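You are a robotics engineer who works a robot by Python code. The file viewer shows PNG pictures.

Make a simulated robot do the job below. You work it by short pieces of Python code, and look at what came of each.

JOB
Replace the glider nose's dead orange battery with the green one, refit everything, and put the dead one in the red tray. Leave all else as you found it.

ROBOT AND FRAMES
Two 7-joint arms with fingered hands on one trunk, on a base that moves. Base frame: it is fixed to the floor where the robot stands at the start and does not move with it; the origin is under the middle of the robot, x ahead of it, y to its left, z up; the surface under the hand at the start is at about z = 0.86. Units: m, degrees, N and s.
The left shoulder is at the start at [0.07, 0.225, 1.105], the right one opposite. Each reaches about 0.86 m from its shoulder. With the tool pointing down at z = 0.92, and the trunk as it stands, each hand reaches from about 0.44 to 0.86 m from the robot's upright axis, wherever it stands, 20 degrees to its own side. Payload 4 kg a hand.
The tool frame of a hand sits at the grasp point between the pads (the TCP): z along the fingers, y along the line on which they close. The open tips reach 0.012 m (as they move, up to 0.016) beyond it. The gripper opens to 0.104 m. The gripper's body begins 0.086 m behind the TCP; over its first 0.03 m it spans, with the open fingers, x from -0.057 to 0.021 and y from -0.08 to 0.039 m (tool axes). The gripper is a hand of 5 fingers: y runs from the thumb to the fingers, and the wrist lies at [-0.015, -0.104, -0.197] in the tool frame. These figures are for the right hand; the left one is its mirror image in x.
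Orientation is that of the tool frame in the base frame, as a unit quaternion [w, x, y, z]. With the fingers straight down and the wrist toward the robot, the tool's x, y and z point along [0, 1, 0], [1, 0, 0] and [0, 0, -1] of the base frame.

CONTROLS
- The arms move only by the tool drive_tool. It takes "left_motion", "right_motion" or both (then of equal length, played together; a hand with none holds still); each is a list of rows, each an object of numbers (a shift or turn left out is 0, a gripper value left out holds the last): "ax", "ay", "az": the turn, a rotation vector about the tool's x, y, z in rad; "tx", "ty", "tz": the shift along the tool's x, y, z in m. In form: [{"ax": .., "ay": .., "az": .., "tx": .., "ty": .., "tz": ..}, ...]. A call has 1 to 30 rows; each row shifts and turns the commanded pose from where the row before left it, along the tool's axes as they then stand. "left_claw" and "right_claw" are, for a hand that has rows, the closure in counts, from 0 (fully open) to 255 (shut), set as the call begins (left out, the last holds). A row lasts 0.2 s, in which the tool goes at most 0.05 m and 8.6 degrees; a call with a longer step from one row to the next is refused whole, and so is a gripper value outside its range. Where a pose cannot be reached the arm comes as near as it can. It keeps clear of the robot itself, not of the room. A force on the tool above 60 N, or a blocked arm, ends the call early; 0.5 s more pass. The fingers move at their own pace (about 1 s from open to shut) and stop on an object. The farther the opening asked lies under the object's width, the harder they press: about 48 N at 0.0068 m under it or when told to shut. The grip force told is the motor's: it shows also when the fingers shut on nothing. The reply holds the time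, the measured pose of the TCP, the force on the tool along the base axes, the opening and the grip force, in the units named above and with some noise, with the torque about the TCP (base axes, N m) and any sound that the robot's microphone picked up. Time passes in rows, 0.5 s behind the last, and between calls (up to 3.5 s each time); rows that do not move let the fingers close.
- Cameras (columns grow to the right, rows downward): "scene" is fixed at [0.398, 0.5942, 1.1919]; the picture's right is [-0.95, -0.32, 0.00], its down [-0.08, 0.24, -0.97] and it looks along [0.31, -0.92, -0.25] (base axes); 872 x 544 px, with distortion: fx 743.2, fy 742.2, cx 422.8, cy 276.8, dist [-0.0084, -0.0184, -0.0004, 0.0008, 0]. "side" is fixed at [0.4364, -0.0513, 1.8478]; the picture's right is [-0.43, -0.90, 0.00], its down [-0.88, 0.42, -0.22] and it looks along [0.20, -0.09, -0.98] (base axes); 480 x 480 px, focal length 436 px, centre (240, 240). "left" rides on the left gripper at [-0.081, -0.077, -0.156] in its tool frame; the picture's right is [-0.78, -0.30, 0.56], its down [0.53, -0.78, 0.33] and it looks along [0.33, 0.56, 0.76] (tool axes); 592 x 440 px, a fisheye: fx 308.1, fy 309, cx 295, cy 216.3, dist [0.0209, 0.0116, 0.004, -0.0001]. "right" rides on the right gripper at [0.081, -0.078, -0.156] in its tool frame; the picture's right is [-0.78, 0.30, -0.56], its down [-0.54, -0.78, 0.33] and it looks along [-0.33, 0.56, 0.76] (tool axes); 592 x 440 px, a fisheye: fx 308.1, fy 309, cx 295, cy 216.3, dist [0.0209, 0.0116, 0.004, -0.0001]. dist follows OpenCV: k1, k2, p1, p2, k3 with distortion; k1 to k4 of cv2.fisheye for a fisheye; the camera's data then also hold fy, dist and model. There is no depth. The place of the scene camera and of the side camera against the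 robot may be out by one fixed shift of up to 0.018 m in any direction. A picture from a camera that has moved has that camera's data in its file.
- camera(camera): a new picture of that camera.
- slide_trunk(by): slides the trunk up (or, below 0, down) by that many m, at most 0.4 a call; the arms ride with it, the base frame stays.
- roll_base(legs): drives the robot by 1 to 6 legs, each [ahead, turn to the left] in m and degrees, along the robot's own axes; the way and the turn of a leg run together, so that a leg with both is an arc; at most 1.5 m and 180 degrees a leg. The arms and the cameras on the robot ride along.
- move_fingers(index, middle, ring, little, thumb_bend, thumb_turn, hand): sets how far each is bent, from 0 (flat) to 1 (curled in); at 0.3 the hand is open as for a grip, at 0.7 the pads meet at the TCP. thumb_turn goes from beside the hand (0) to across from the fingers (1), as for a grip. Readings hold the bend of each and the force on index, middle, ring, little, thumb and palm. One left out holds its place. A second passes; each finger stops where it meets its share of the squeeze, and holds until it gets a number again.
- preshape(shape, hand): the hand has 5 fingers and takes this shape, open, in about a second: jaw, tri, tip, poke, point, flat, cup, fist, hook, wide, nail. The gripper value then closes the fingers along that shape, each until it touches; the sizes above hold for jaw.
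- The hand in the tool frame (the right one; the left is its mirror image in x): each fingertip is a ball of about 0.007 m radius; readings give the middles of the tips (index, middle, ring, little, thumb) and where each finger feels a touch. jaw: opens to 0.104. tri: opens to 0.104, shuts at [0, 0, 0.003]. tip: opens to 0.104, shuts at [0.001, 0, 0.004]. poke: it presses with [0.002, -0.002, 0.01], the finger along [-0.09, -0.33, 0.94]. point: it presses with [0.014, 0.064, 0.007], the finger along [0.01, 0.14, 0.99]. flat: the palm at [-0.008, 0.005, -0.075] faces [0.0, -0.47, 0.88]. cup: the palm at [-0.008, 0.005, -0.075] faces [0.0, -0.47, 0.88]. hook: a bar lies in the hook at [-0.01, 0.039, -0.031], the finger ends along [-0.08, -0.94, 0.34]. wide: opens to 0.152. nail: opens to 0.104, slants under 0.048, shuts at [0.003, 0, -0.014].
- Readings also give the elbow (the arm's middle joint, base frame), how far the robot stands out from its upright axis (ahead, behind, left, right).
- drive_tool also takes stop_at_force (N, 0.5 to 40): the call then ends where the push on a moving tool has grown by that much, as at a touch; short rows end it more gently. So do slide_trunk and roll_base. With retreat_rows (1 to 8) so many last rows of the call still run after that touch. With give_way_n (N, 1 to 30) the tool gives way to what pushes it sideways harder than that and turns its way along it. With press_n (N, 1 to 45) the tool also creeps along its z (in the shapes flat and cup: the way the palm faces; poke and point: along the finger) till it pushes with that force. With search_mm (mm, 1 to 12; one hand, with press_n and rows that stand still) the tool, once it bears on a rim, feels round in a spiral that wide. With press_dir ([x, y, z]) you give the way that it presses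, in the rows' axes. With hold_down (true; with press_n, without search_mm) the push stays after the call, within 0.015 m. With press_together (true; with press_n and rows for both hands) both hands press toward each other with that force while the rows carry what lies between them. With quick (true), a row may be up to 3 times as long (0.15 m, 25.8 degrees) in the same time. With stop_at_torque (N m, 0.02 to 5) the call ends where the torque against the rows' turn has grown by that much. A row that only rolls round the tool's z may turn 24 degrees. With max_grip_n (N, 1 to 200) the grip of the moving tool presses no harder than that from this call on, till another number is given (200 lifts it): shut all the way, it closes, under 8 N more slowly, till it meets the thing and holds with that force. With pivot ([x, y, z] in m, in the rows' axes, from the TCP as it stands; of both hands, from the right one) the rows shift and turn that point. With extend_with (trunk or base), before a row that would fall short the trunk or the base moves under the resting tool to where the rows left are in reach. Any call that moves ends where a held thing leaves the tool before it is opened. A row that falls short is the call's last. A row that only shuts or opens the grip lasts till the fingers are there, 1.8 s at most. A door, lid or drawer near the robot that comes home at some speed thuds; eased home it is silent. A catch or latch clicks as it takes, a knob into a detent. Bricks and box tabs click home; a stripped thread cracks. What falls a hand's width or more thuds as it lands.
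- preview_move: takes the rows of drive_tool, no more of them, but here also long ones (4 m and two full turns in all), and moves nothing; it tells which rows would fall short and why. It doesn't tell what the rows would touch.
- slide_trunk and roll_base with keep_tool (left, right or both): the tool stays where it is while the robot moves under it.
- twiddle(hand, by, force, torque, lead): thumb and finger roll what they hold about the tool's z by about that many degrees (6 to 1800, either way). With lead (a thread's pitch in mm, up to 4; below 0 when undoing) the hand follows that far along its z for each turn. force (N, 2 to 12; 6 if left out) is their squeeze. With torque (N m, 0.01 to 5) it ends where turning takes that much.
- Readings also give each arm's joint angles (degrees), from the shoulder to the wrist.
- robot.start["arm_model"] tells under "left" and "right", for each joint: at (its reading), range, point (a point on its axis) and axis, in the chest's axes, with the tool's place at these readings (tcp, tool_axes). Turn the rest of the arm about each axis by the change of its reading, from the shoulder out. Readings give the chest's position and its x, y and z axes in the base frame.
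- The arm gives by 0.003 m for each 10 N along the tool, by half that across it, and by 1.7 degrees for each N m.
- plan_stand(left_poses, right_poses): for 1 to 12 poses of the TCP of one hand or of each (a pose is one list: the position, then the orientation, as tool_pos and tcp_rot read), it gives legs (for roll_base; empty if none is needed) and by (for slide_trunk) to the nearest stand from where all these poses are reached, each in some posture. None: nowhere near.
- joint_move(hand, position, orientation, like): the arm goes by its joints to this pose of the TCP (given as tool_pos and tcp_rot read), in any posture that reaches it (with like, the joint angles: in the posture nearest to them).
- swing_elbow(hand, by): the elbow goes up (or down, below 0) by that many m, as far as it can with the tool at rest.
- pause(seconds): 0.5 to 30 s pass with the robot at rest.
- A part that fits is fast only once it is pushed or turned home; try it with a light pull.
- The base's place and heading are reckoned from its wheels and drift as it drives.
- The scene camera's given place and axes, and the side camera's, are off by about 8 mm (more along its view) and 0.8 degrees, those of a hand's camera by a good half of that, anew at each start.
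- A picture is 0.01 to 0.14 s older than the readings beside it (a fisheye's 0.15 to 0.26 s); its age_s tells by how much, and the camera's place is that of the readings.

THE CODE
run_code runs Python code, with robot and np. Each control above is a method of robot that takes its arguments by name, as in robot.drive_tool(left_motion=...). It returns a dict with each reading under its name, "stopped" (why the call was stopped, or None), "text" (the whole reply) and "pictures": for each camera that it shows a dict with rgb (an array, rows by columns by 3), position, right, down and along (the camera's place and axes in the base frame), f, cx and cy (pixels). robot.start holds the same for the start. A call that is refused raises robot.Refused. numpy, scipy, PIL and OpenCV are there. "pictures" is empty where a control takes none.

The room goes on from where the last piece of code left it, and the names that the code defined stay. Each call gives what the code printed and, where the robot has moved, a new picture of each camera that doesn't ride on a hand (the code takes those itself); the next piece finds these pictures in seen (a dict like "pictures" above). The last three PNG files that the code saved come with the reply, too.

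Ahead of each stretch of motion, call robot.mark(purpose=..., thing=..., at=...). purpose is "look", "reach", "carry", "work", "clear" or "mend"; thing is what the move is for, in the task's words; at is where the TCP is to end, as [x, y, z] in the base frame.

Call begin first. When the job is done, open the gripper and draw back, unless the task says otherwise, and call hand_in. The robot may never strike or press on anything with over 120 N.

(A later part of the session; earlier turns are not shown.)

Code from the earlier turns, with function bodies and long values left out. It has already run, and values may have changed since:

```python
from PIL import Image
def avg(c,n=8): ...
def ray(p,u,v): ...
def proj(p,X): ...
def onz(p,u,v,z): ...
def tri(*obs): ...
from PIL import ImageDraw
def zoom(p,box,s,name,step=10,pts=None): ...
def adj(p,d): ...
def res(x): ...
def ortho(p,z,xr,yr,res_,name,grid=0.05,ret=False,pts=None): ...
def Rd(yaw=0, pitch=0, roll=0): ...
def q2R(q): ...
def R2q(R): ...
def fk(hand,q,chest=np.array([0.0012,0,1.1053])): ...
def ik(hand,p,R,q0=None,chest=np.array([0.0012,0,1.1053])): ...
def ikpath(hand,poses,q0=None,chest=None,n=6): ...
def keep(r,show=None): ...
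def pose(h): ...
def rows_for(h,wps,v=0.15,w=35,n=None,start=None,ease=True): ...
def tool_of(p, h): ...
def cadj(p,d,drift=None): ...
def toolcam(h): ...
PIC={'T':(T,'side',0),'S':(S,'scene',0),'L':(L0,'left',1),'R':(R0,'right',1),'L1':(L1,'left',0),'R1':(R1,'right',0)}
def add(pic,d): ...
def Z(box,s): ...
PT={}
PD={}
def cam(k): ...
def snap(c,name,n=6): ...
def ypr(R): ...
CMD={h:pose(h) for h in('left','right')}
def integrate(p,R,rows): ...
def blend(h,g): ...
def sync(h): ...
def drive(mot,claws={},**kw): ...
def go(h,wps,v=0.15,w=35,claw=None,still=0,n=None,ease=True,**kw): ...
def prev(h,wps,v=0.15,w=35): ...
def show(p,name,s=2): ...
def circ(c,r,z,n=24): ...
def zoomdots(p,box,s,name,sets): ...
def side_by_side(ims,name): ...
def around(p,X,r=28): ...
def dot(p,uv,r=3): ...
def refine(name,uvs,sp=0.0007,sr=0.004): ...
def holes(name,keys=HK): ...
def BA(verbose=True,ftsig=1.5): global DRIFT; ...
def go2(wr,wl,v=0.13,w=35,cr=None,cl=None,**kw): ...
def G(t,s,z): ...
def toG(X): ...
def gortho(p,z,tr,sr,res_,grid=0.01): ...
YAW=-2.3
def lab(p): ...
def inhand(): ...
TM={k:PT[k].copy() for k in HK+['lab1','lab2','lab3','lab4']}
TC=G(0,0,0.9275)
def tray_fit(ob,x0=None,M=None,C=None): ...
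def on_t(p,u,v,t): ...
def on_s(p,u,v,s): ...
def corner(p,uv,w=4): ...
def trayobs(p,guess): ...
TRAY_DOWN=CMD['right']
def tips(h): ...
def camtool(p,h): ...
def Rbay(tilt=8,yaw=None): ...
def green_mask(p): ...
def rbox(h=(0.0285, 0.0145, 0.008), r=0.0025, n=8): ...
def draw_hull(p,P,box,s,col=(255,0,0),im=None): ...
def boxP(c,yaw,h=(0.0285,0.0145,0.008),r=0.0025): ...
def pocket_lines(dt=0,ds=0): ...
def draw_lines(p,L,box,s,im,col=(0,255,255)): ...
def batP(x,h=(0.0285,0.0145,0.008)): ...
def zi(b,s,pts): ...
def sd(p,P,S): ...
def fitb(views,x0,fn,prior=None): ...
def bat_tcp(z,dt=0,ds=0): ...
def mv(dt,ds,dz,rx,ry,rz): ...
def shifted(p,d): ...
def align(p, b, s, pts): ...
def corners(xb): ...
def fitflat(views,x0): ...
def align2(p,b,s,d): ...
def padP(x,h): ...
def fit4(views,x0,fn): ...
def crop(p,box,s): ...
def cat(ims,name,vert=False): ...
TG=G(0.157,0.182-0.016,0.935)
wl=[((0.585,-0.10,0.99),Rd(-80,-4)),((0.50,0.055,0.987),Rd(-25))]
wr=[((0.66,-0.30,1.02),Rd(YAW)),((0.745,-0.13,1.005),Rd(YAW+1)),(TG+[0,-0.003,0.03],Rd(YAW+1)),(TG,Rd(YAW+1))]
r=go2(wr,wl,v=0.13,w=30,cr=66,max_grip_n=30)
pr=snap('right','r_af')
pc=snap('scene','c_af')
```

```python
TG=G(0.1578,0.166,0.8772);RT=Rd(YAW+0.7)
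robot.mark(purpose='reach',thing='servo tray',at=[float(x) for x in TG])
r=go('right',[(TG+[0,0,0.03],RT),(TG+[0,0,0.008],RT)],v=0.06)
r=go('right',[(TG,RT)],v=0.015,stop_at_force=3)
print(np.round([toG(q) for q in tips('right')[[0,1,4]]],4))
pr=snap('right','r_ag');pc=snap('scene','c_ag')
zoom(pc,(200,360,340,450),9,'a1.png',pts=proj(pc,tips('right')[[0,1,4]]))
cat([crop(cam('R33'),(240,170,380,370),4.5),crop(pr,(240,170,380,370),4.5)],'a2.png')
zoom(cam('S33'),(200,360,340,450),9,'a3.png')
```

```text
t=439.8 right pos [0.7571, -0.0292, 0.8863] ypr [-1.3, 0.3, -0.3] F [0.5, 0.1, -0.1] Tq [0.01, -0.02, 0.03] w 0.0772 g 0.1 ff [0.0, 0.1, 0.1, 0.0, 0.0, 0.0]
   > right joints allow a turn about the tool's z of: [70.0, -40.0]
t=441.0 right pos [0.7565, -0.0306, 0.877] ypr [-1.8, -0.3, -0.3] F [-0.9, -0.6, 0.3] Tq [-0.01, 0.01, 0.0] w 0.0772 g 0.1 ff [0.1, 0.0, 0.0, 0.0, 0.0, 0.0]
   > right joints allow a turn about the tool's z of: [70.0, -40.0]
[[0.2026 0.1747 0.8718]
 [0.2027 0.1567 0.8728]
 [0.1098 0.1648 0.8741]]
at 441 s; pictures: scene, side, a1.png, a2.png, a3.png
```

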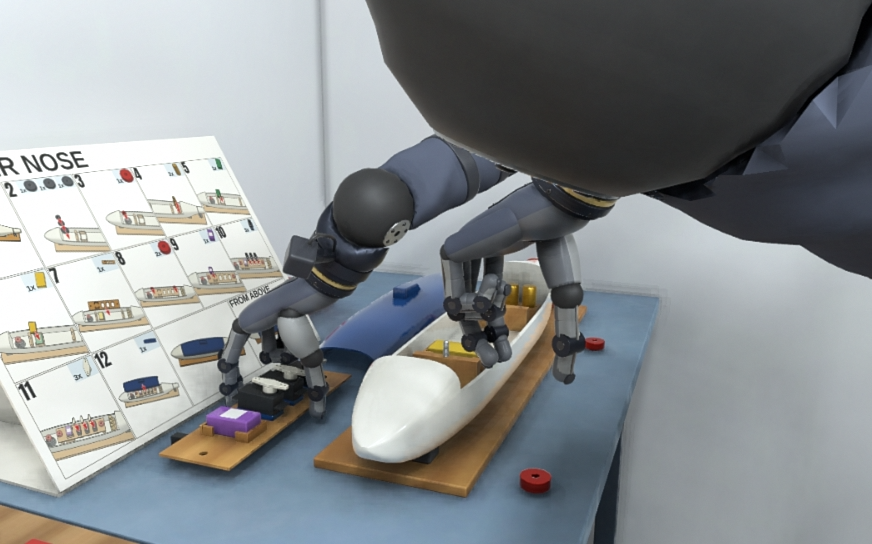

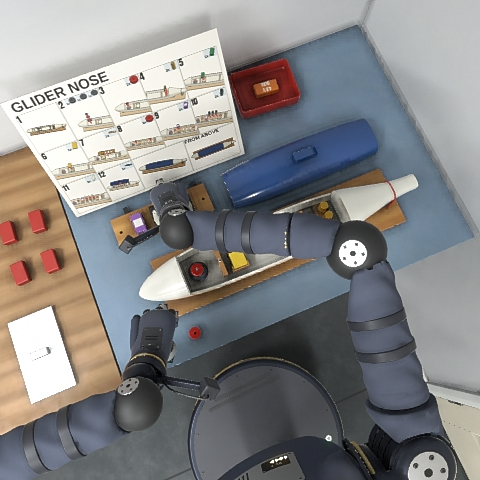

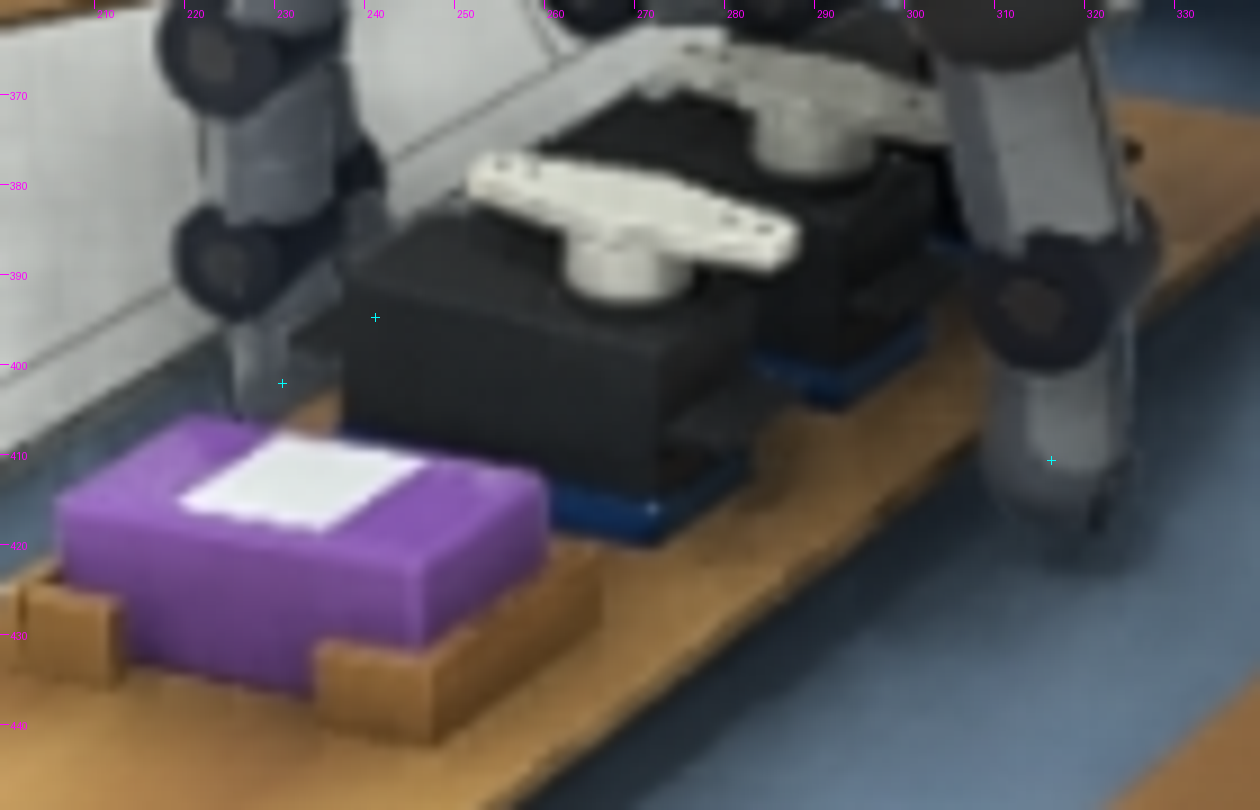

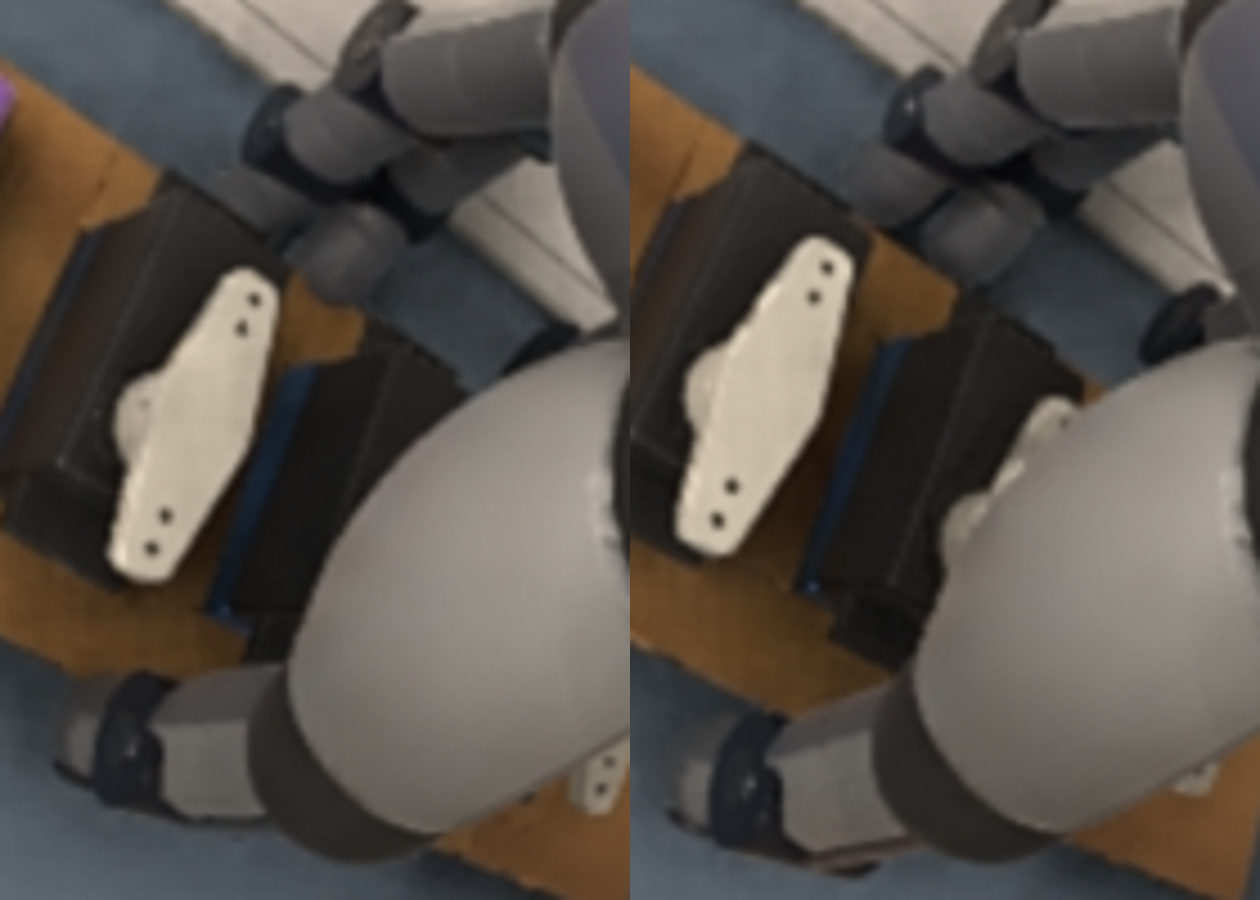

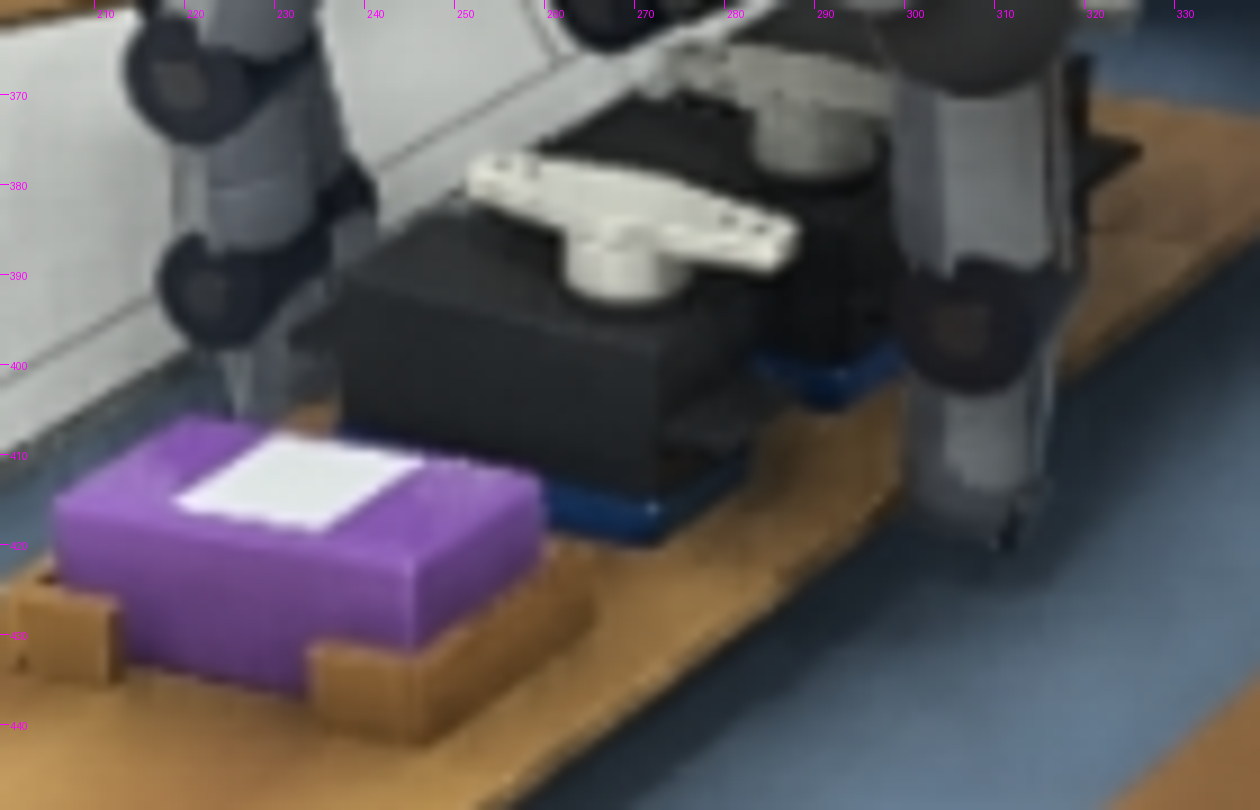

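```python
r=go('right',[],still=3,claw=255,max_grip_n=30)
print(r['right_fingertips'],r['right_touch'])
print(np.round([toG(q) for q in tips('right')[[0,1,4]]],4))
pr=snap('right','r_ah');pc=snap('scene','c_ah')
zoom(pc,(150,340,360,480),6,'a1.png');show(pr,'a2.png')
```

```text
t=442.3 right pos [0.7565, -0.0305, 0.8769] ypr [-1.6, -0.2, -0.2] F [0.2, -0.3, 0.1] Tq [0.02, 0.06, -0.01] w 0.0585 g 30.2 ff [15.4, 14.0, 0.0, 0.1, 29.9, 0.0]
   > right joints allow a turn about the tool's z of: [70.0, -40.0]
[[0.008, 0.0404, 0.0036], [-0.0089, 0.0412, 0.0042], [-0.0251, -0.007, -0.0613], [-0.0358, -0.0068, -0.0672], [-0.0003, -0.0399, 0.003]] [[0.0084, 0.0352, 0.0037], [-0.0091, 0.0363, 0.0035], None, None, [0.0002, -0.0355, 0.003]]
[[0.1973 0.1739 0.8731]
 [0.1983 0.157  0.8726]
 [0.1171 0.1646 0.8741]]
at 442 s; pictures: scene, side, a1.png, a2.png
```

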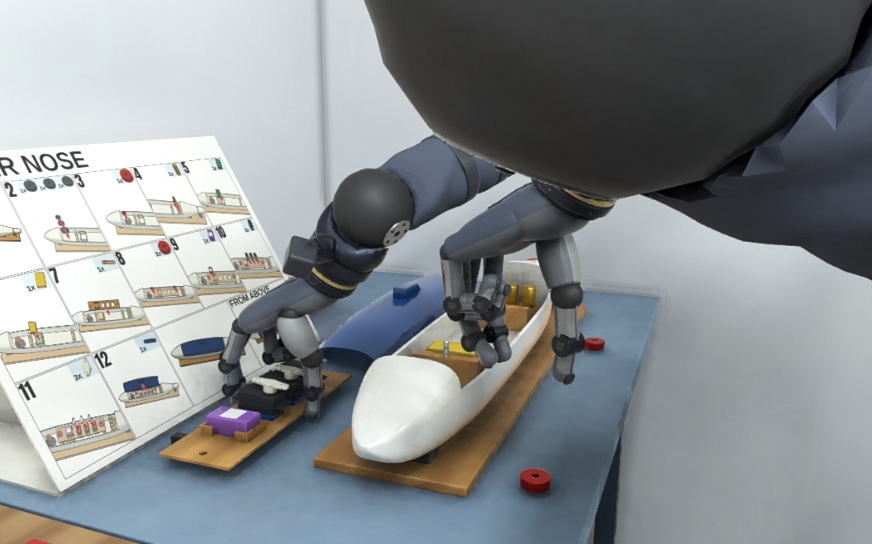

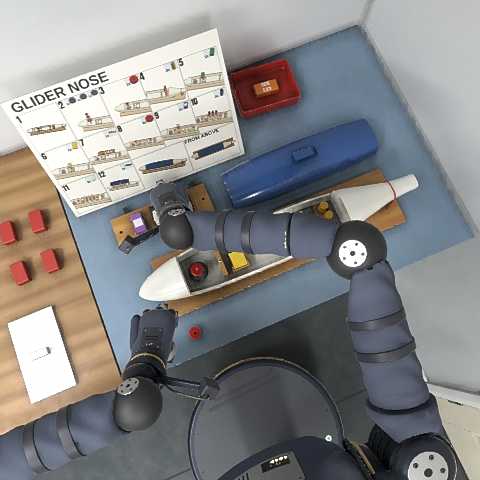

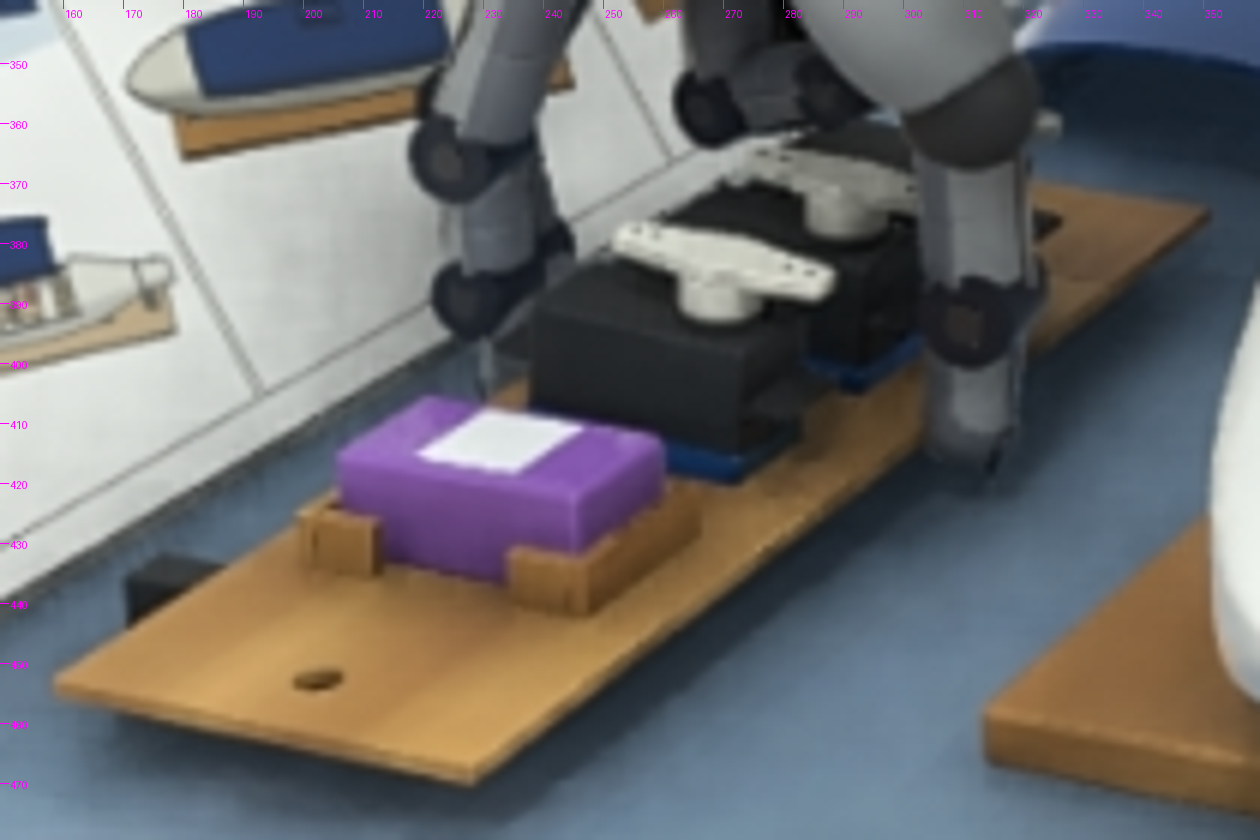

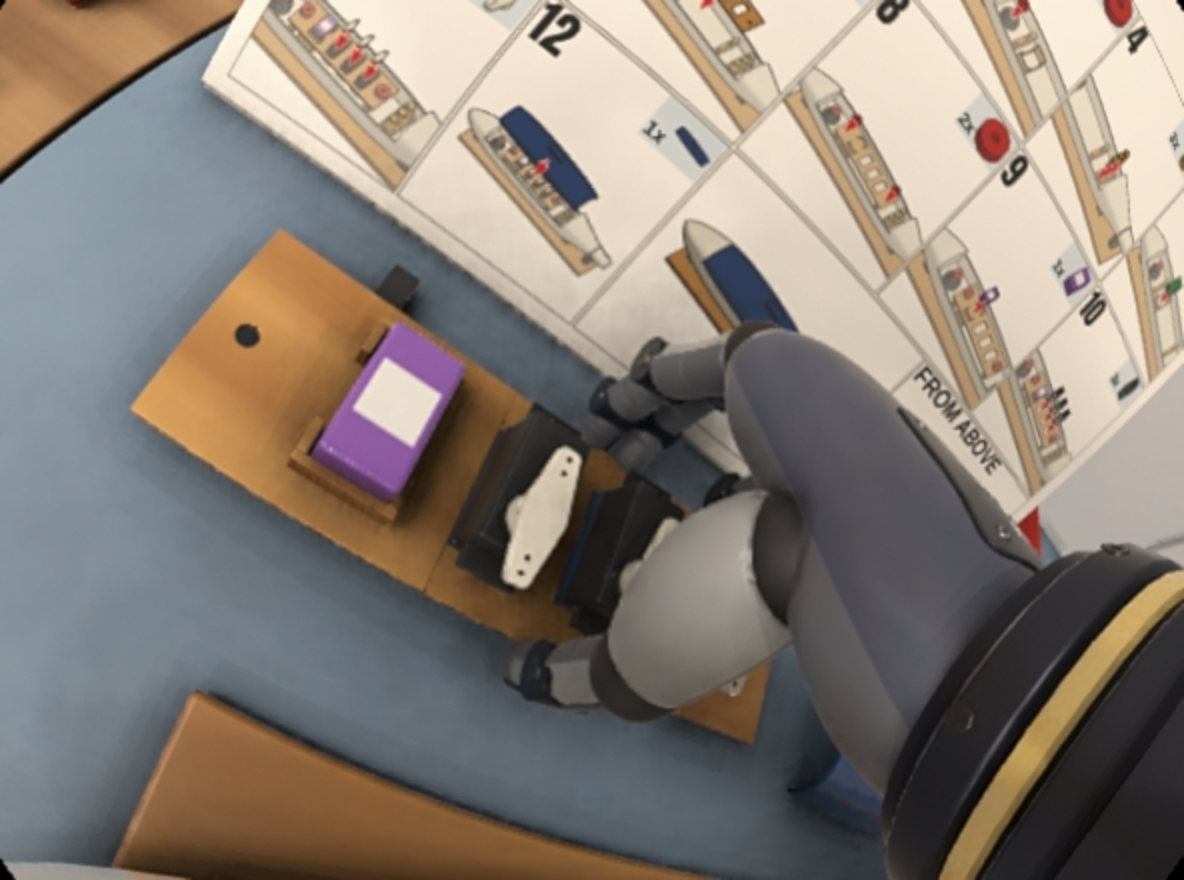

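```python
sync('right');pt,Rt=CMD['right'];TRAY_GRIP2=(pt.copy(),Rt.copy())
robot.mark(purpose='carry',thing='servo tray back onto its studs',at=[float(x) for x in G(0.001,-0.016,0.929)])
r=go('right',[(pt+[0,0,0.012],Rt),(pt+[0,0,0.03],Rt)],v=0.02)
print(r['right_fingertips'],r['right_touch'])
pr=snap('right','r_ai');pc=snap('scene','c_ai')
zoom(pc,(150,310,360,460),6,'a1.png');show(pr,'a2.png')
```

```text
t=444.6 right pos [0.7579, -0.0303, 0.9073] ypr [-1.6, -0.2, -0.2] F [-0.1, 0.7, -1.7] Tq [0.0, 0.0, 0.01] w 0.0579 g 29.8 ff [15.3, 14.3, 0.0, 0.0, 29.6, 0.1]
   > right joints allow a turn about the tool's z of: [70.0, -40.0]
[[0.008, 0.0404, 0.0036], [-0.0086, 0.0402, 0.0047], [-0.025, -0.0046, -0.0651], [-0.0367, -0.0052, -0.0713], [-0.0003, -0.0399, 0.003]] [[0.0074, 0.0364, 0.0034], [-0.0086, 0.0361, 0.0042], None, None, [0.0006, -0.0365, 0.0032]]
at 445 s; pictures: scene, side, a1.png, a2.png
```

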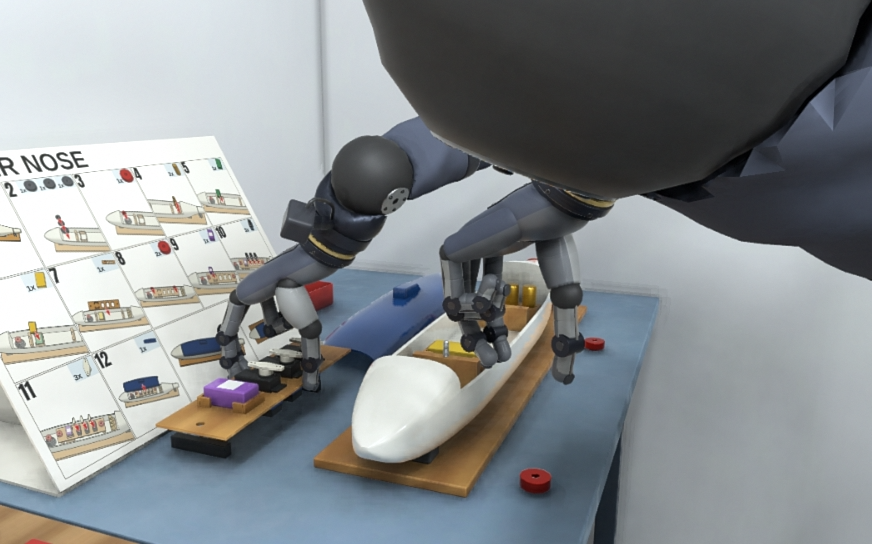

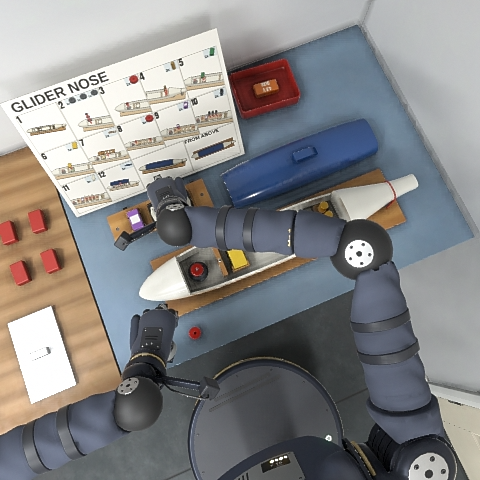

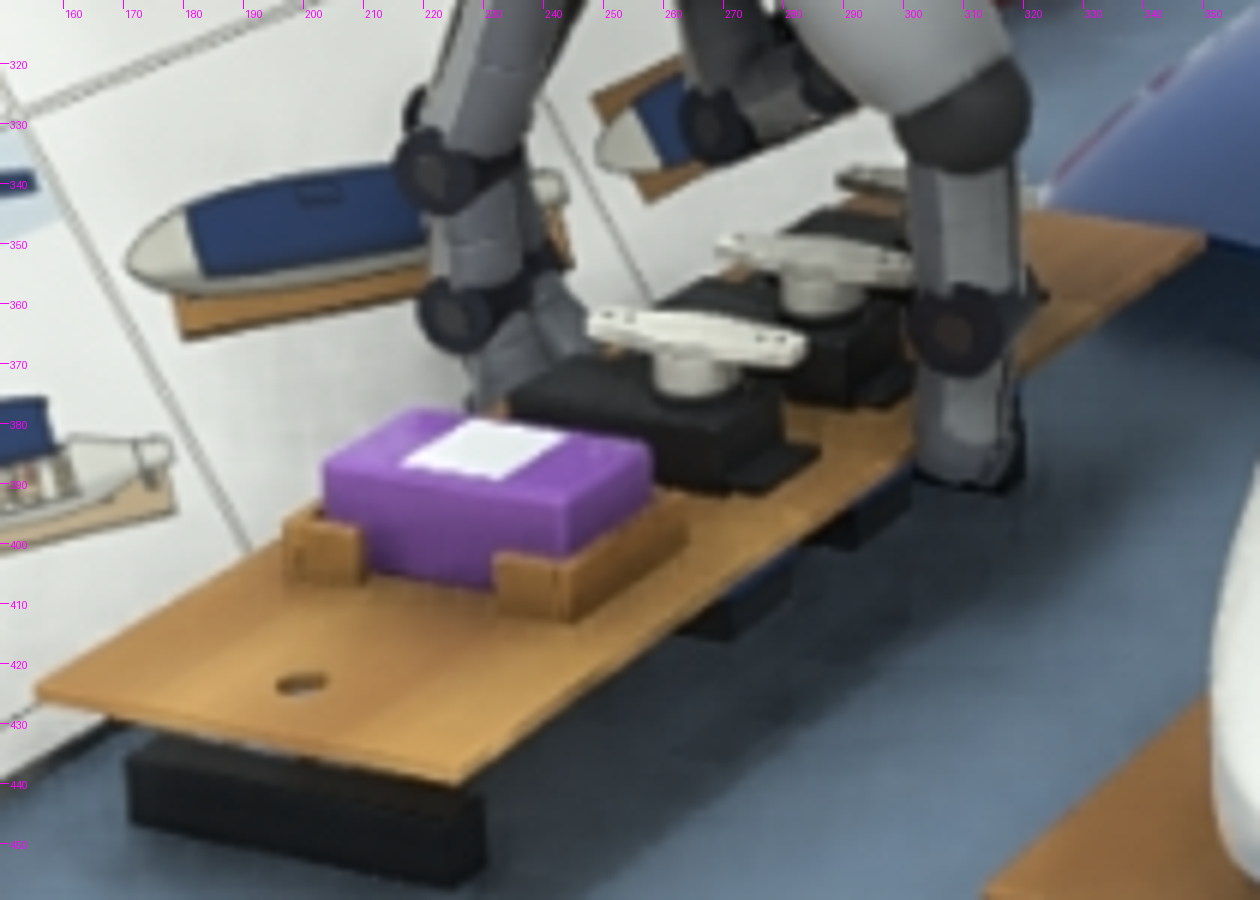

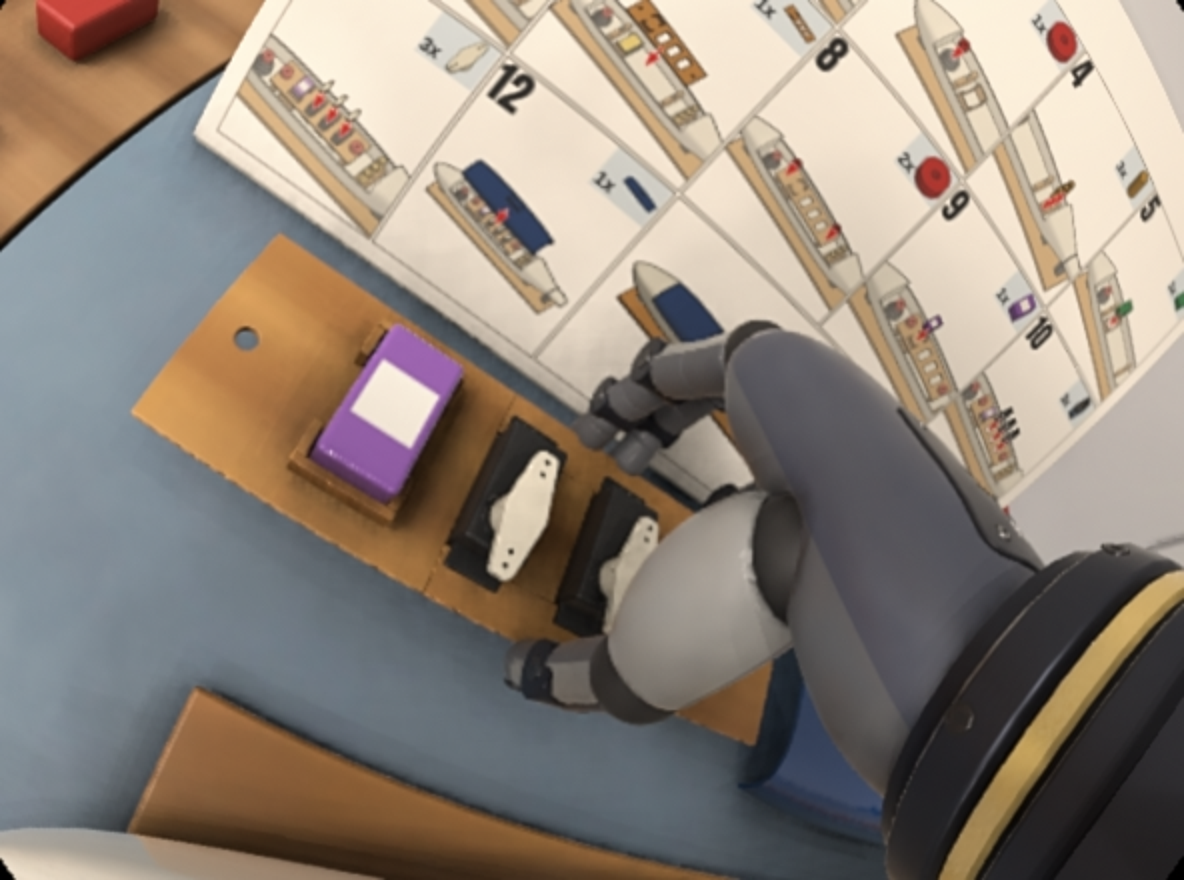

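```python
pt,Rt=CMD['right'];RT=Rd(YAW)
r=go('right',[(pt+[-0.003,-0.005,0.05],Rt),(G(0.125,0.105,0.988),Rd(YAW+0.5)),(G(0.02,-0.005,0.988),RT),(G(0.0005,-0.0165,0.972),RT),(G(0.0005,-0.0165,0.955),RT)],v=0.085)
print(toG(pose('right')[0]),r['right_fingertips'])
pr=snap('right','r_aj');pl=snap('left','l_aj');pc=snap('scene','c_aj');ps=snap('side','s_aj')
show(pr,'a1.png');show(pl,'a2.png');zoom(pc,(380,250,560,390),7,'a3.png')
```

```text
t=448.9 right pos [0.5927, -0.205, 0.9543] ypr [-2.3, 0.2, 0.0] F [0.1, -0.4, -1.7] Tq [0.0, 0.0, -0.03] w 0.0581 g 29.3 ff [15.4, 14.1, 0.1, 0.0, 29.5, 0.1]
   > right joints allow a turn about the tool's z of: [310.0, -40.0]
[ 4.000e-04 -1.550e-02  9.543e-01] [[0.008, 0.0404, 0.0036], [-0.0086, 0.0402, 0.0047], [-0.025, -0.0046, -0.0651], [-0.0367, -0.0052, -0.0713], [-0.0003, -0.0399, 0.003]]
at 449 s; pictures: scene, side, a1.png, a2.png, a3.png
```

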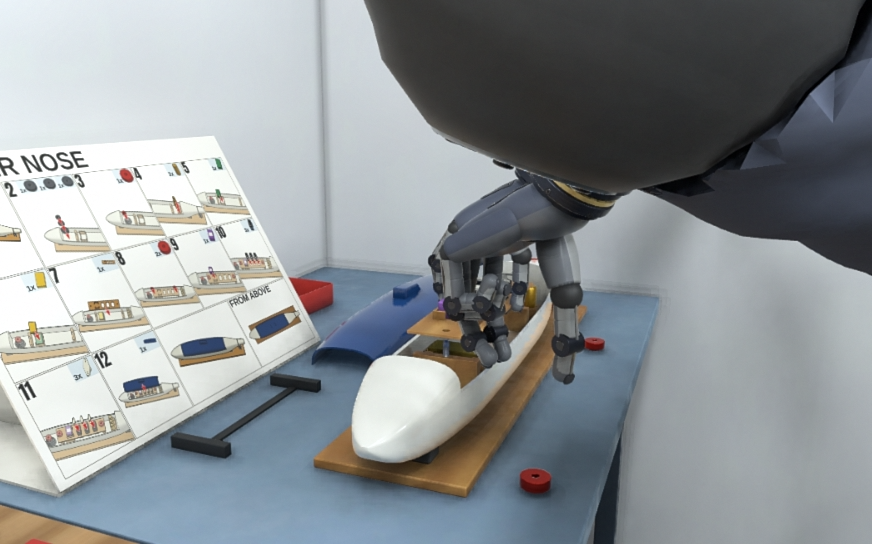

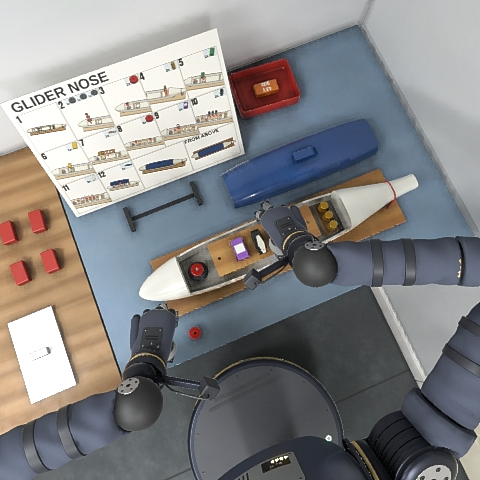

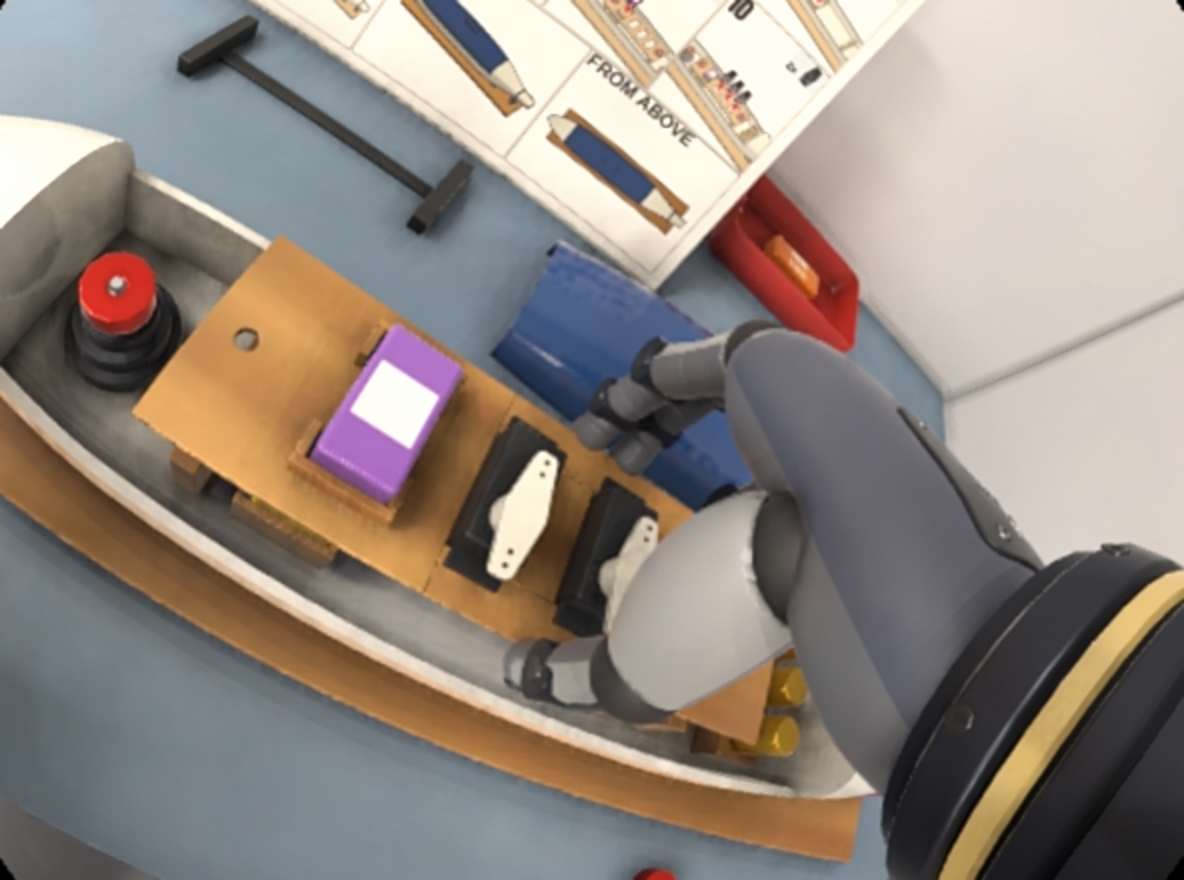

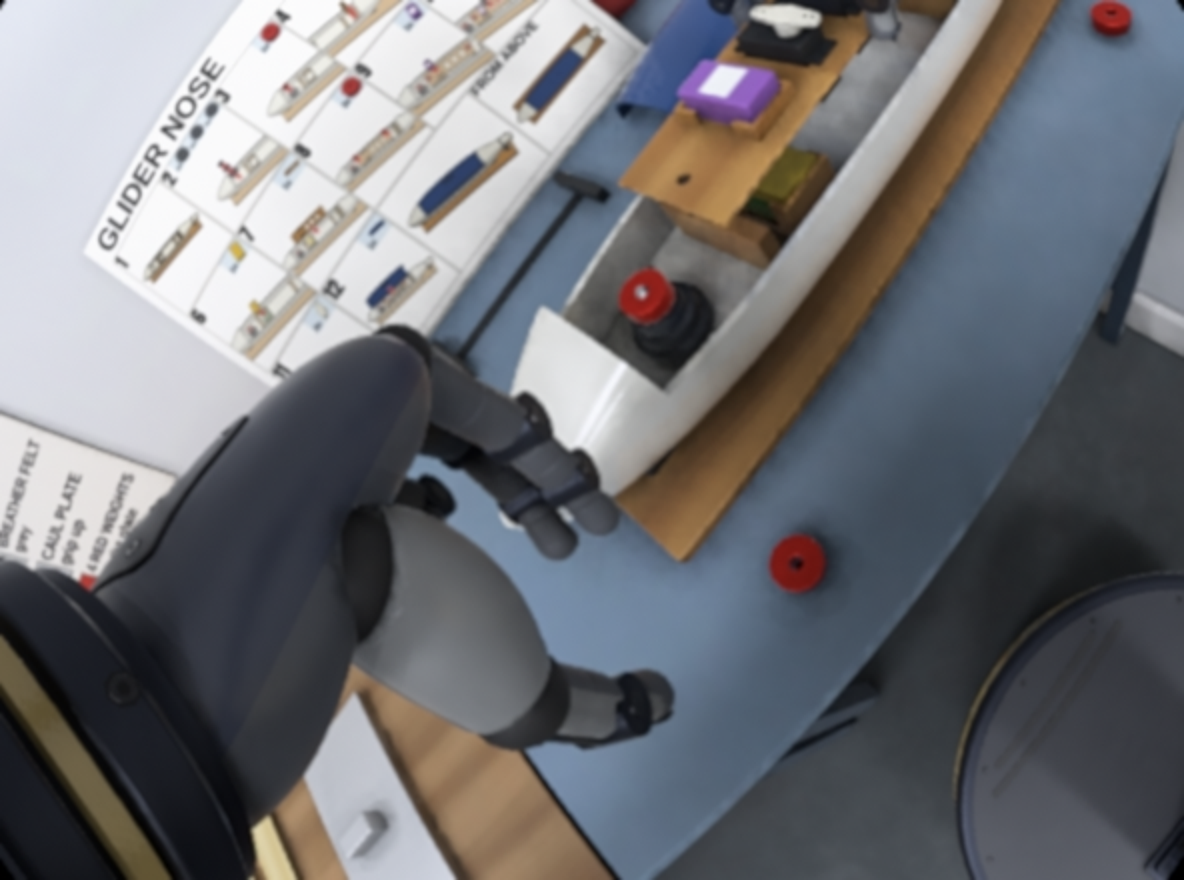

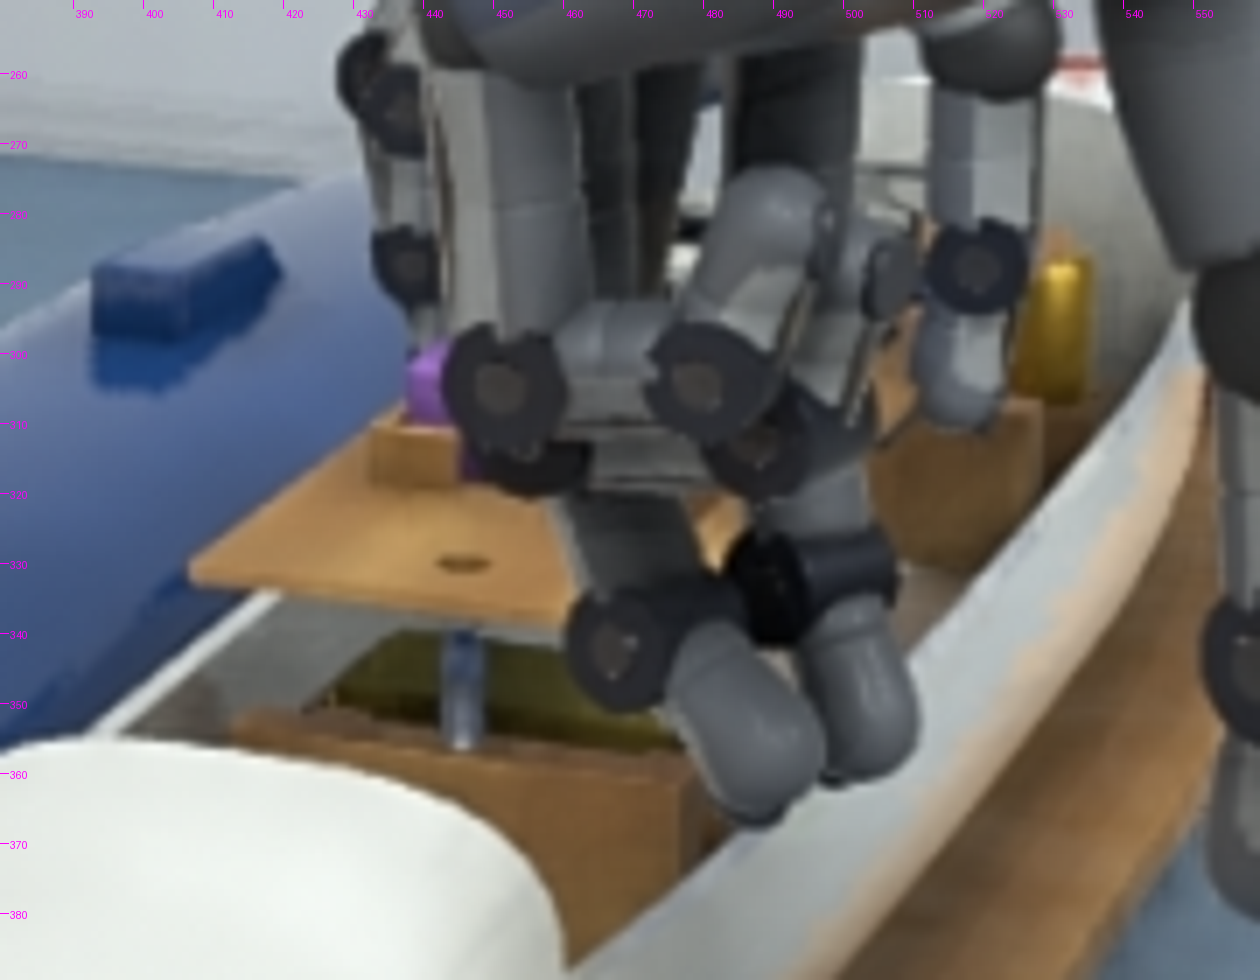

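```python
print({k:np.round(v,4).tolist() for k,v in PT.items()})
prj_=cam('r_aj')
im=crop(prj_,(0,0,592,440),2.4);d=ImageDraw.Draw(im)
for k,v in PT.items():
    u,w=proj(prj_,np.array([v]))[0]
    if 0<u<592 and 0<w<440: x,y=(u+.5)*2.4,(w+.5)*2.4;d.ellipse([x-2,y-2,x+2,y+2],fill=(0,255,255));d.text((x+3,y),k,fill=(0,255,255))
im.save('a1.png')
```

```text
{'wood_nn': [0.5321, 0.0571, 0.87], 'wood_nf': [0.6704, 0.0525, 0.87], 'can_fn': [0.5557, -0.0032, 0.9251], 'b_ff': [0.6029, -0.1696, 0.9838], 'b_fn': [0.584, -0.1689, 0.9844], 'b_rf': [0.6007, -0.2146, 0.9822], 'b_rn': [0.5819, -0.2137, 0.982], 's_nf': [0.8109, 0.0572, 0.8716], 's_nn': [0.7519, 0.0585, 0.872], 's_tf': [0.8048, -0.1073, 0.8714], 's_tn': [0.7455, -0.105, 0.8721], 'ib_r': [0.8187, -0.252, 0.8651], 'g_nf': [0.4965, -0.1763, 0.8691], 'g_tf': [0.4931, -0.2322, 0.8696], 'g_tn': [0.4656, -0.2297, 0.8742], 'g_nn': [0.4692, -0.1744, 0.8729], 'nutR': [0.5893, -0.2902, 0.9387], 'nutF': [0.597, -0.0895, 0.9391], 'nutB': [0.5985, -0.0376, 0.931], 't_ff': [0.6324, -0.0774, 0.9275], 't_fn': [0.5613, -0.0745, 0.9254], 't_rf': [0.624, -0.305, 0.927], 't_rn': [0.5534, -0.3024, 0.9275], 'lab1': [0.6042, -0.1258, 0.9452], 'lab2': [0.6034, -0.1439, 0.9452], 'lab3': [0.5858, -0.1432, 0.9455], 'lab4': [0.5864, -0.125, 0.945], 'h1a': [0.5991, -0.1784, 0.9509], 'h1b': [0.5675, -0.1773, 0.9506], 'h2a': [0.5977, -0.2159, 0.951], 'h2b': [0.5661, -0.2148, 0.951], 'h3a': [0.5966, -0.2535, 0.9504], 'h3b': [0.5647, -0.2522, 0.9508], 'p_ff': [0.6245, -0.1123, 0.9218], 'p_rf': [0.6234, -0.1423, 0.9217], 'p_rn': [0.5661, -0.1402, 0.9208], 'p_fn': [0.5673, -0.1108, 0.9197], 'k_ff': [0.6285, -0.1091, 0.9186], 'k_rn': [0.5624, -0.1441, 0.9191], 'k_fn': [0.5637, -0.1069, 0.9184], 'bk_ff': [0.6305, -0.0859, 0.9236], 'bk_rf': [0.6303, -0.0955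, 0.9239], 'bk_rn': [0.5624, -0.0931, 0.9235], 'bk_fn': [0.5628, -0.0834, 0.923], 'k_rf': [0.6274, -0.146, 0.9199]}
at 449 s; pictures: a1.png
```

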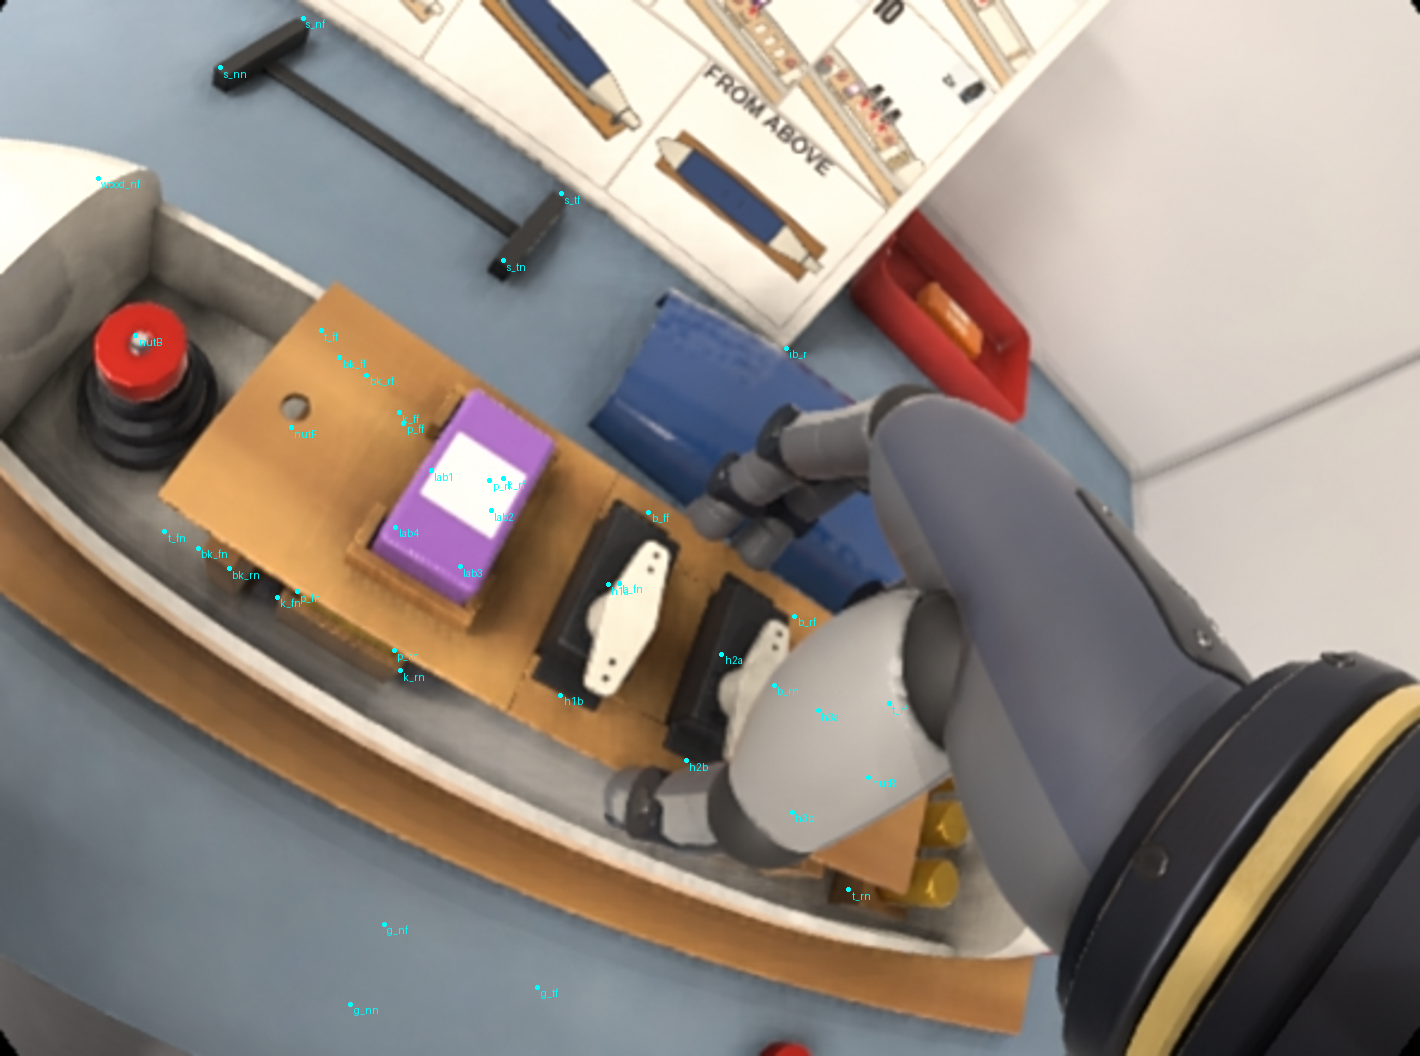

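```python
for k in['R25','R26','R27','R28','R29','R30','r_aj']: print(k,np.round(toG(cam(k)['position']),4),np.round(cam(k)['along'],3),k in PD)
cat([crop(cam('R25'),(0,0,592,440),1.5),crop(cam('R28'),(0,0,592,440),1.5)],'a1.png')
cat([crop(cam('R29'),(0,0,592,440),1.5),crop(cam('R30'),(0,0,592,440),1.5)],'a2.png')
```

```text
R25 [-0.0773  0.0715  1.095 ] [ 0.538 -0.367 -0.759] False
R26 [-0.0774  0.07    1.0873] [ 0.543 -0.359 -0.759] False
R27 [-0.0755  0.0697  1.0922] [ 0.538 -0.358 -0.763] False
R28 [-0.0765  0.0684  1.107 ] [ 0.538 -0.359 -0.763] False
R29 [-0.0765  0.0845  1.1066] [ 0.535 -0.424 -0.73 ] False
R30 [0.0976 0.2629 1.0601] [ 0.534 -0.4   -0.745] False
r_aj [-0.0772  0.0637  1.1129] [ 0.539 -0.361 -0.761] False
at 449 s; pictures: a1.png, a2.png
```

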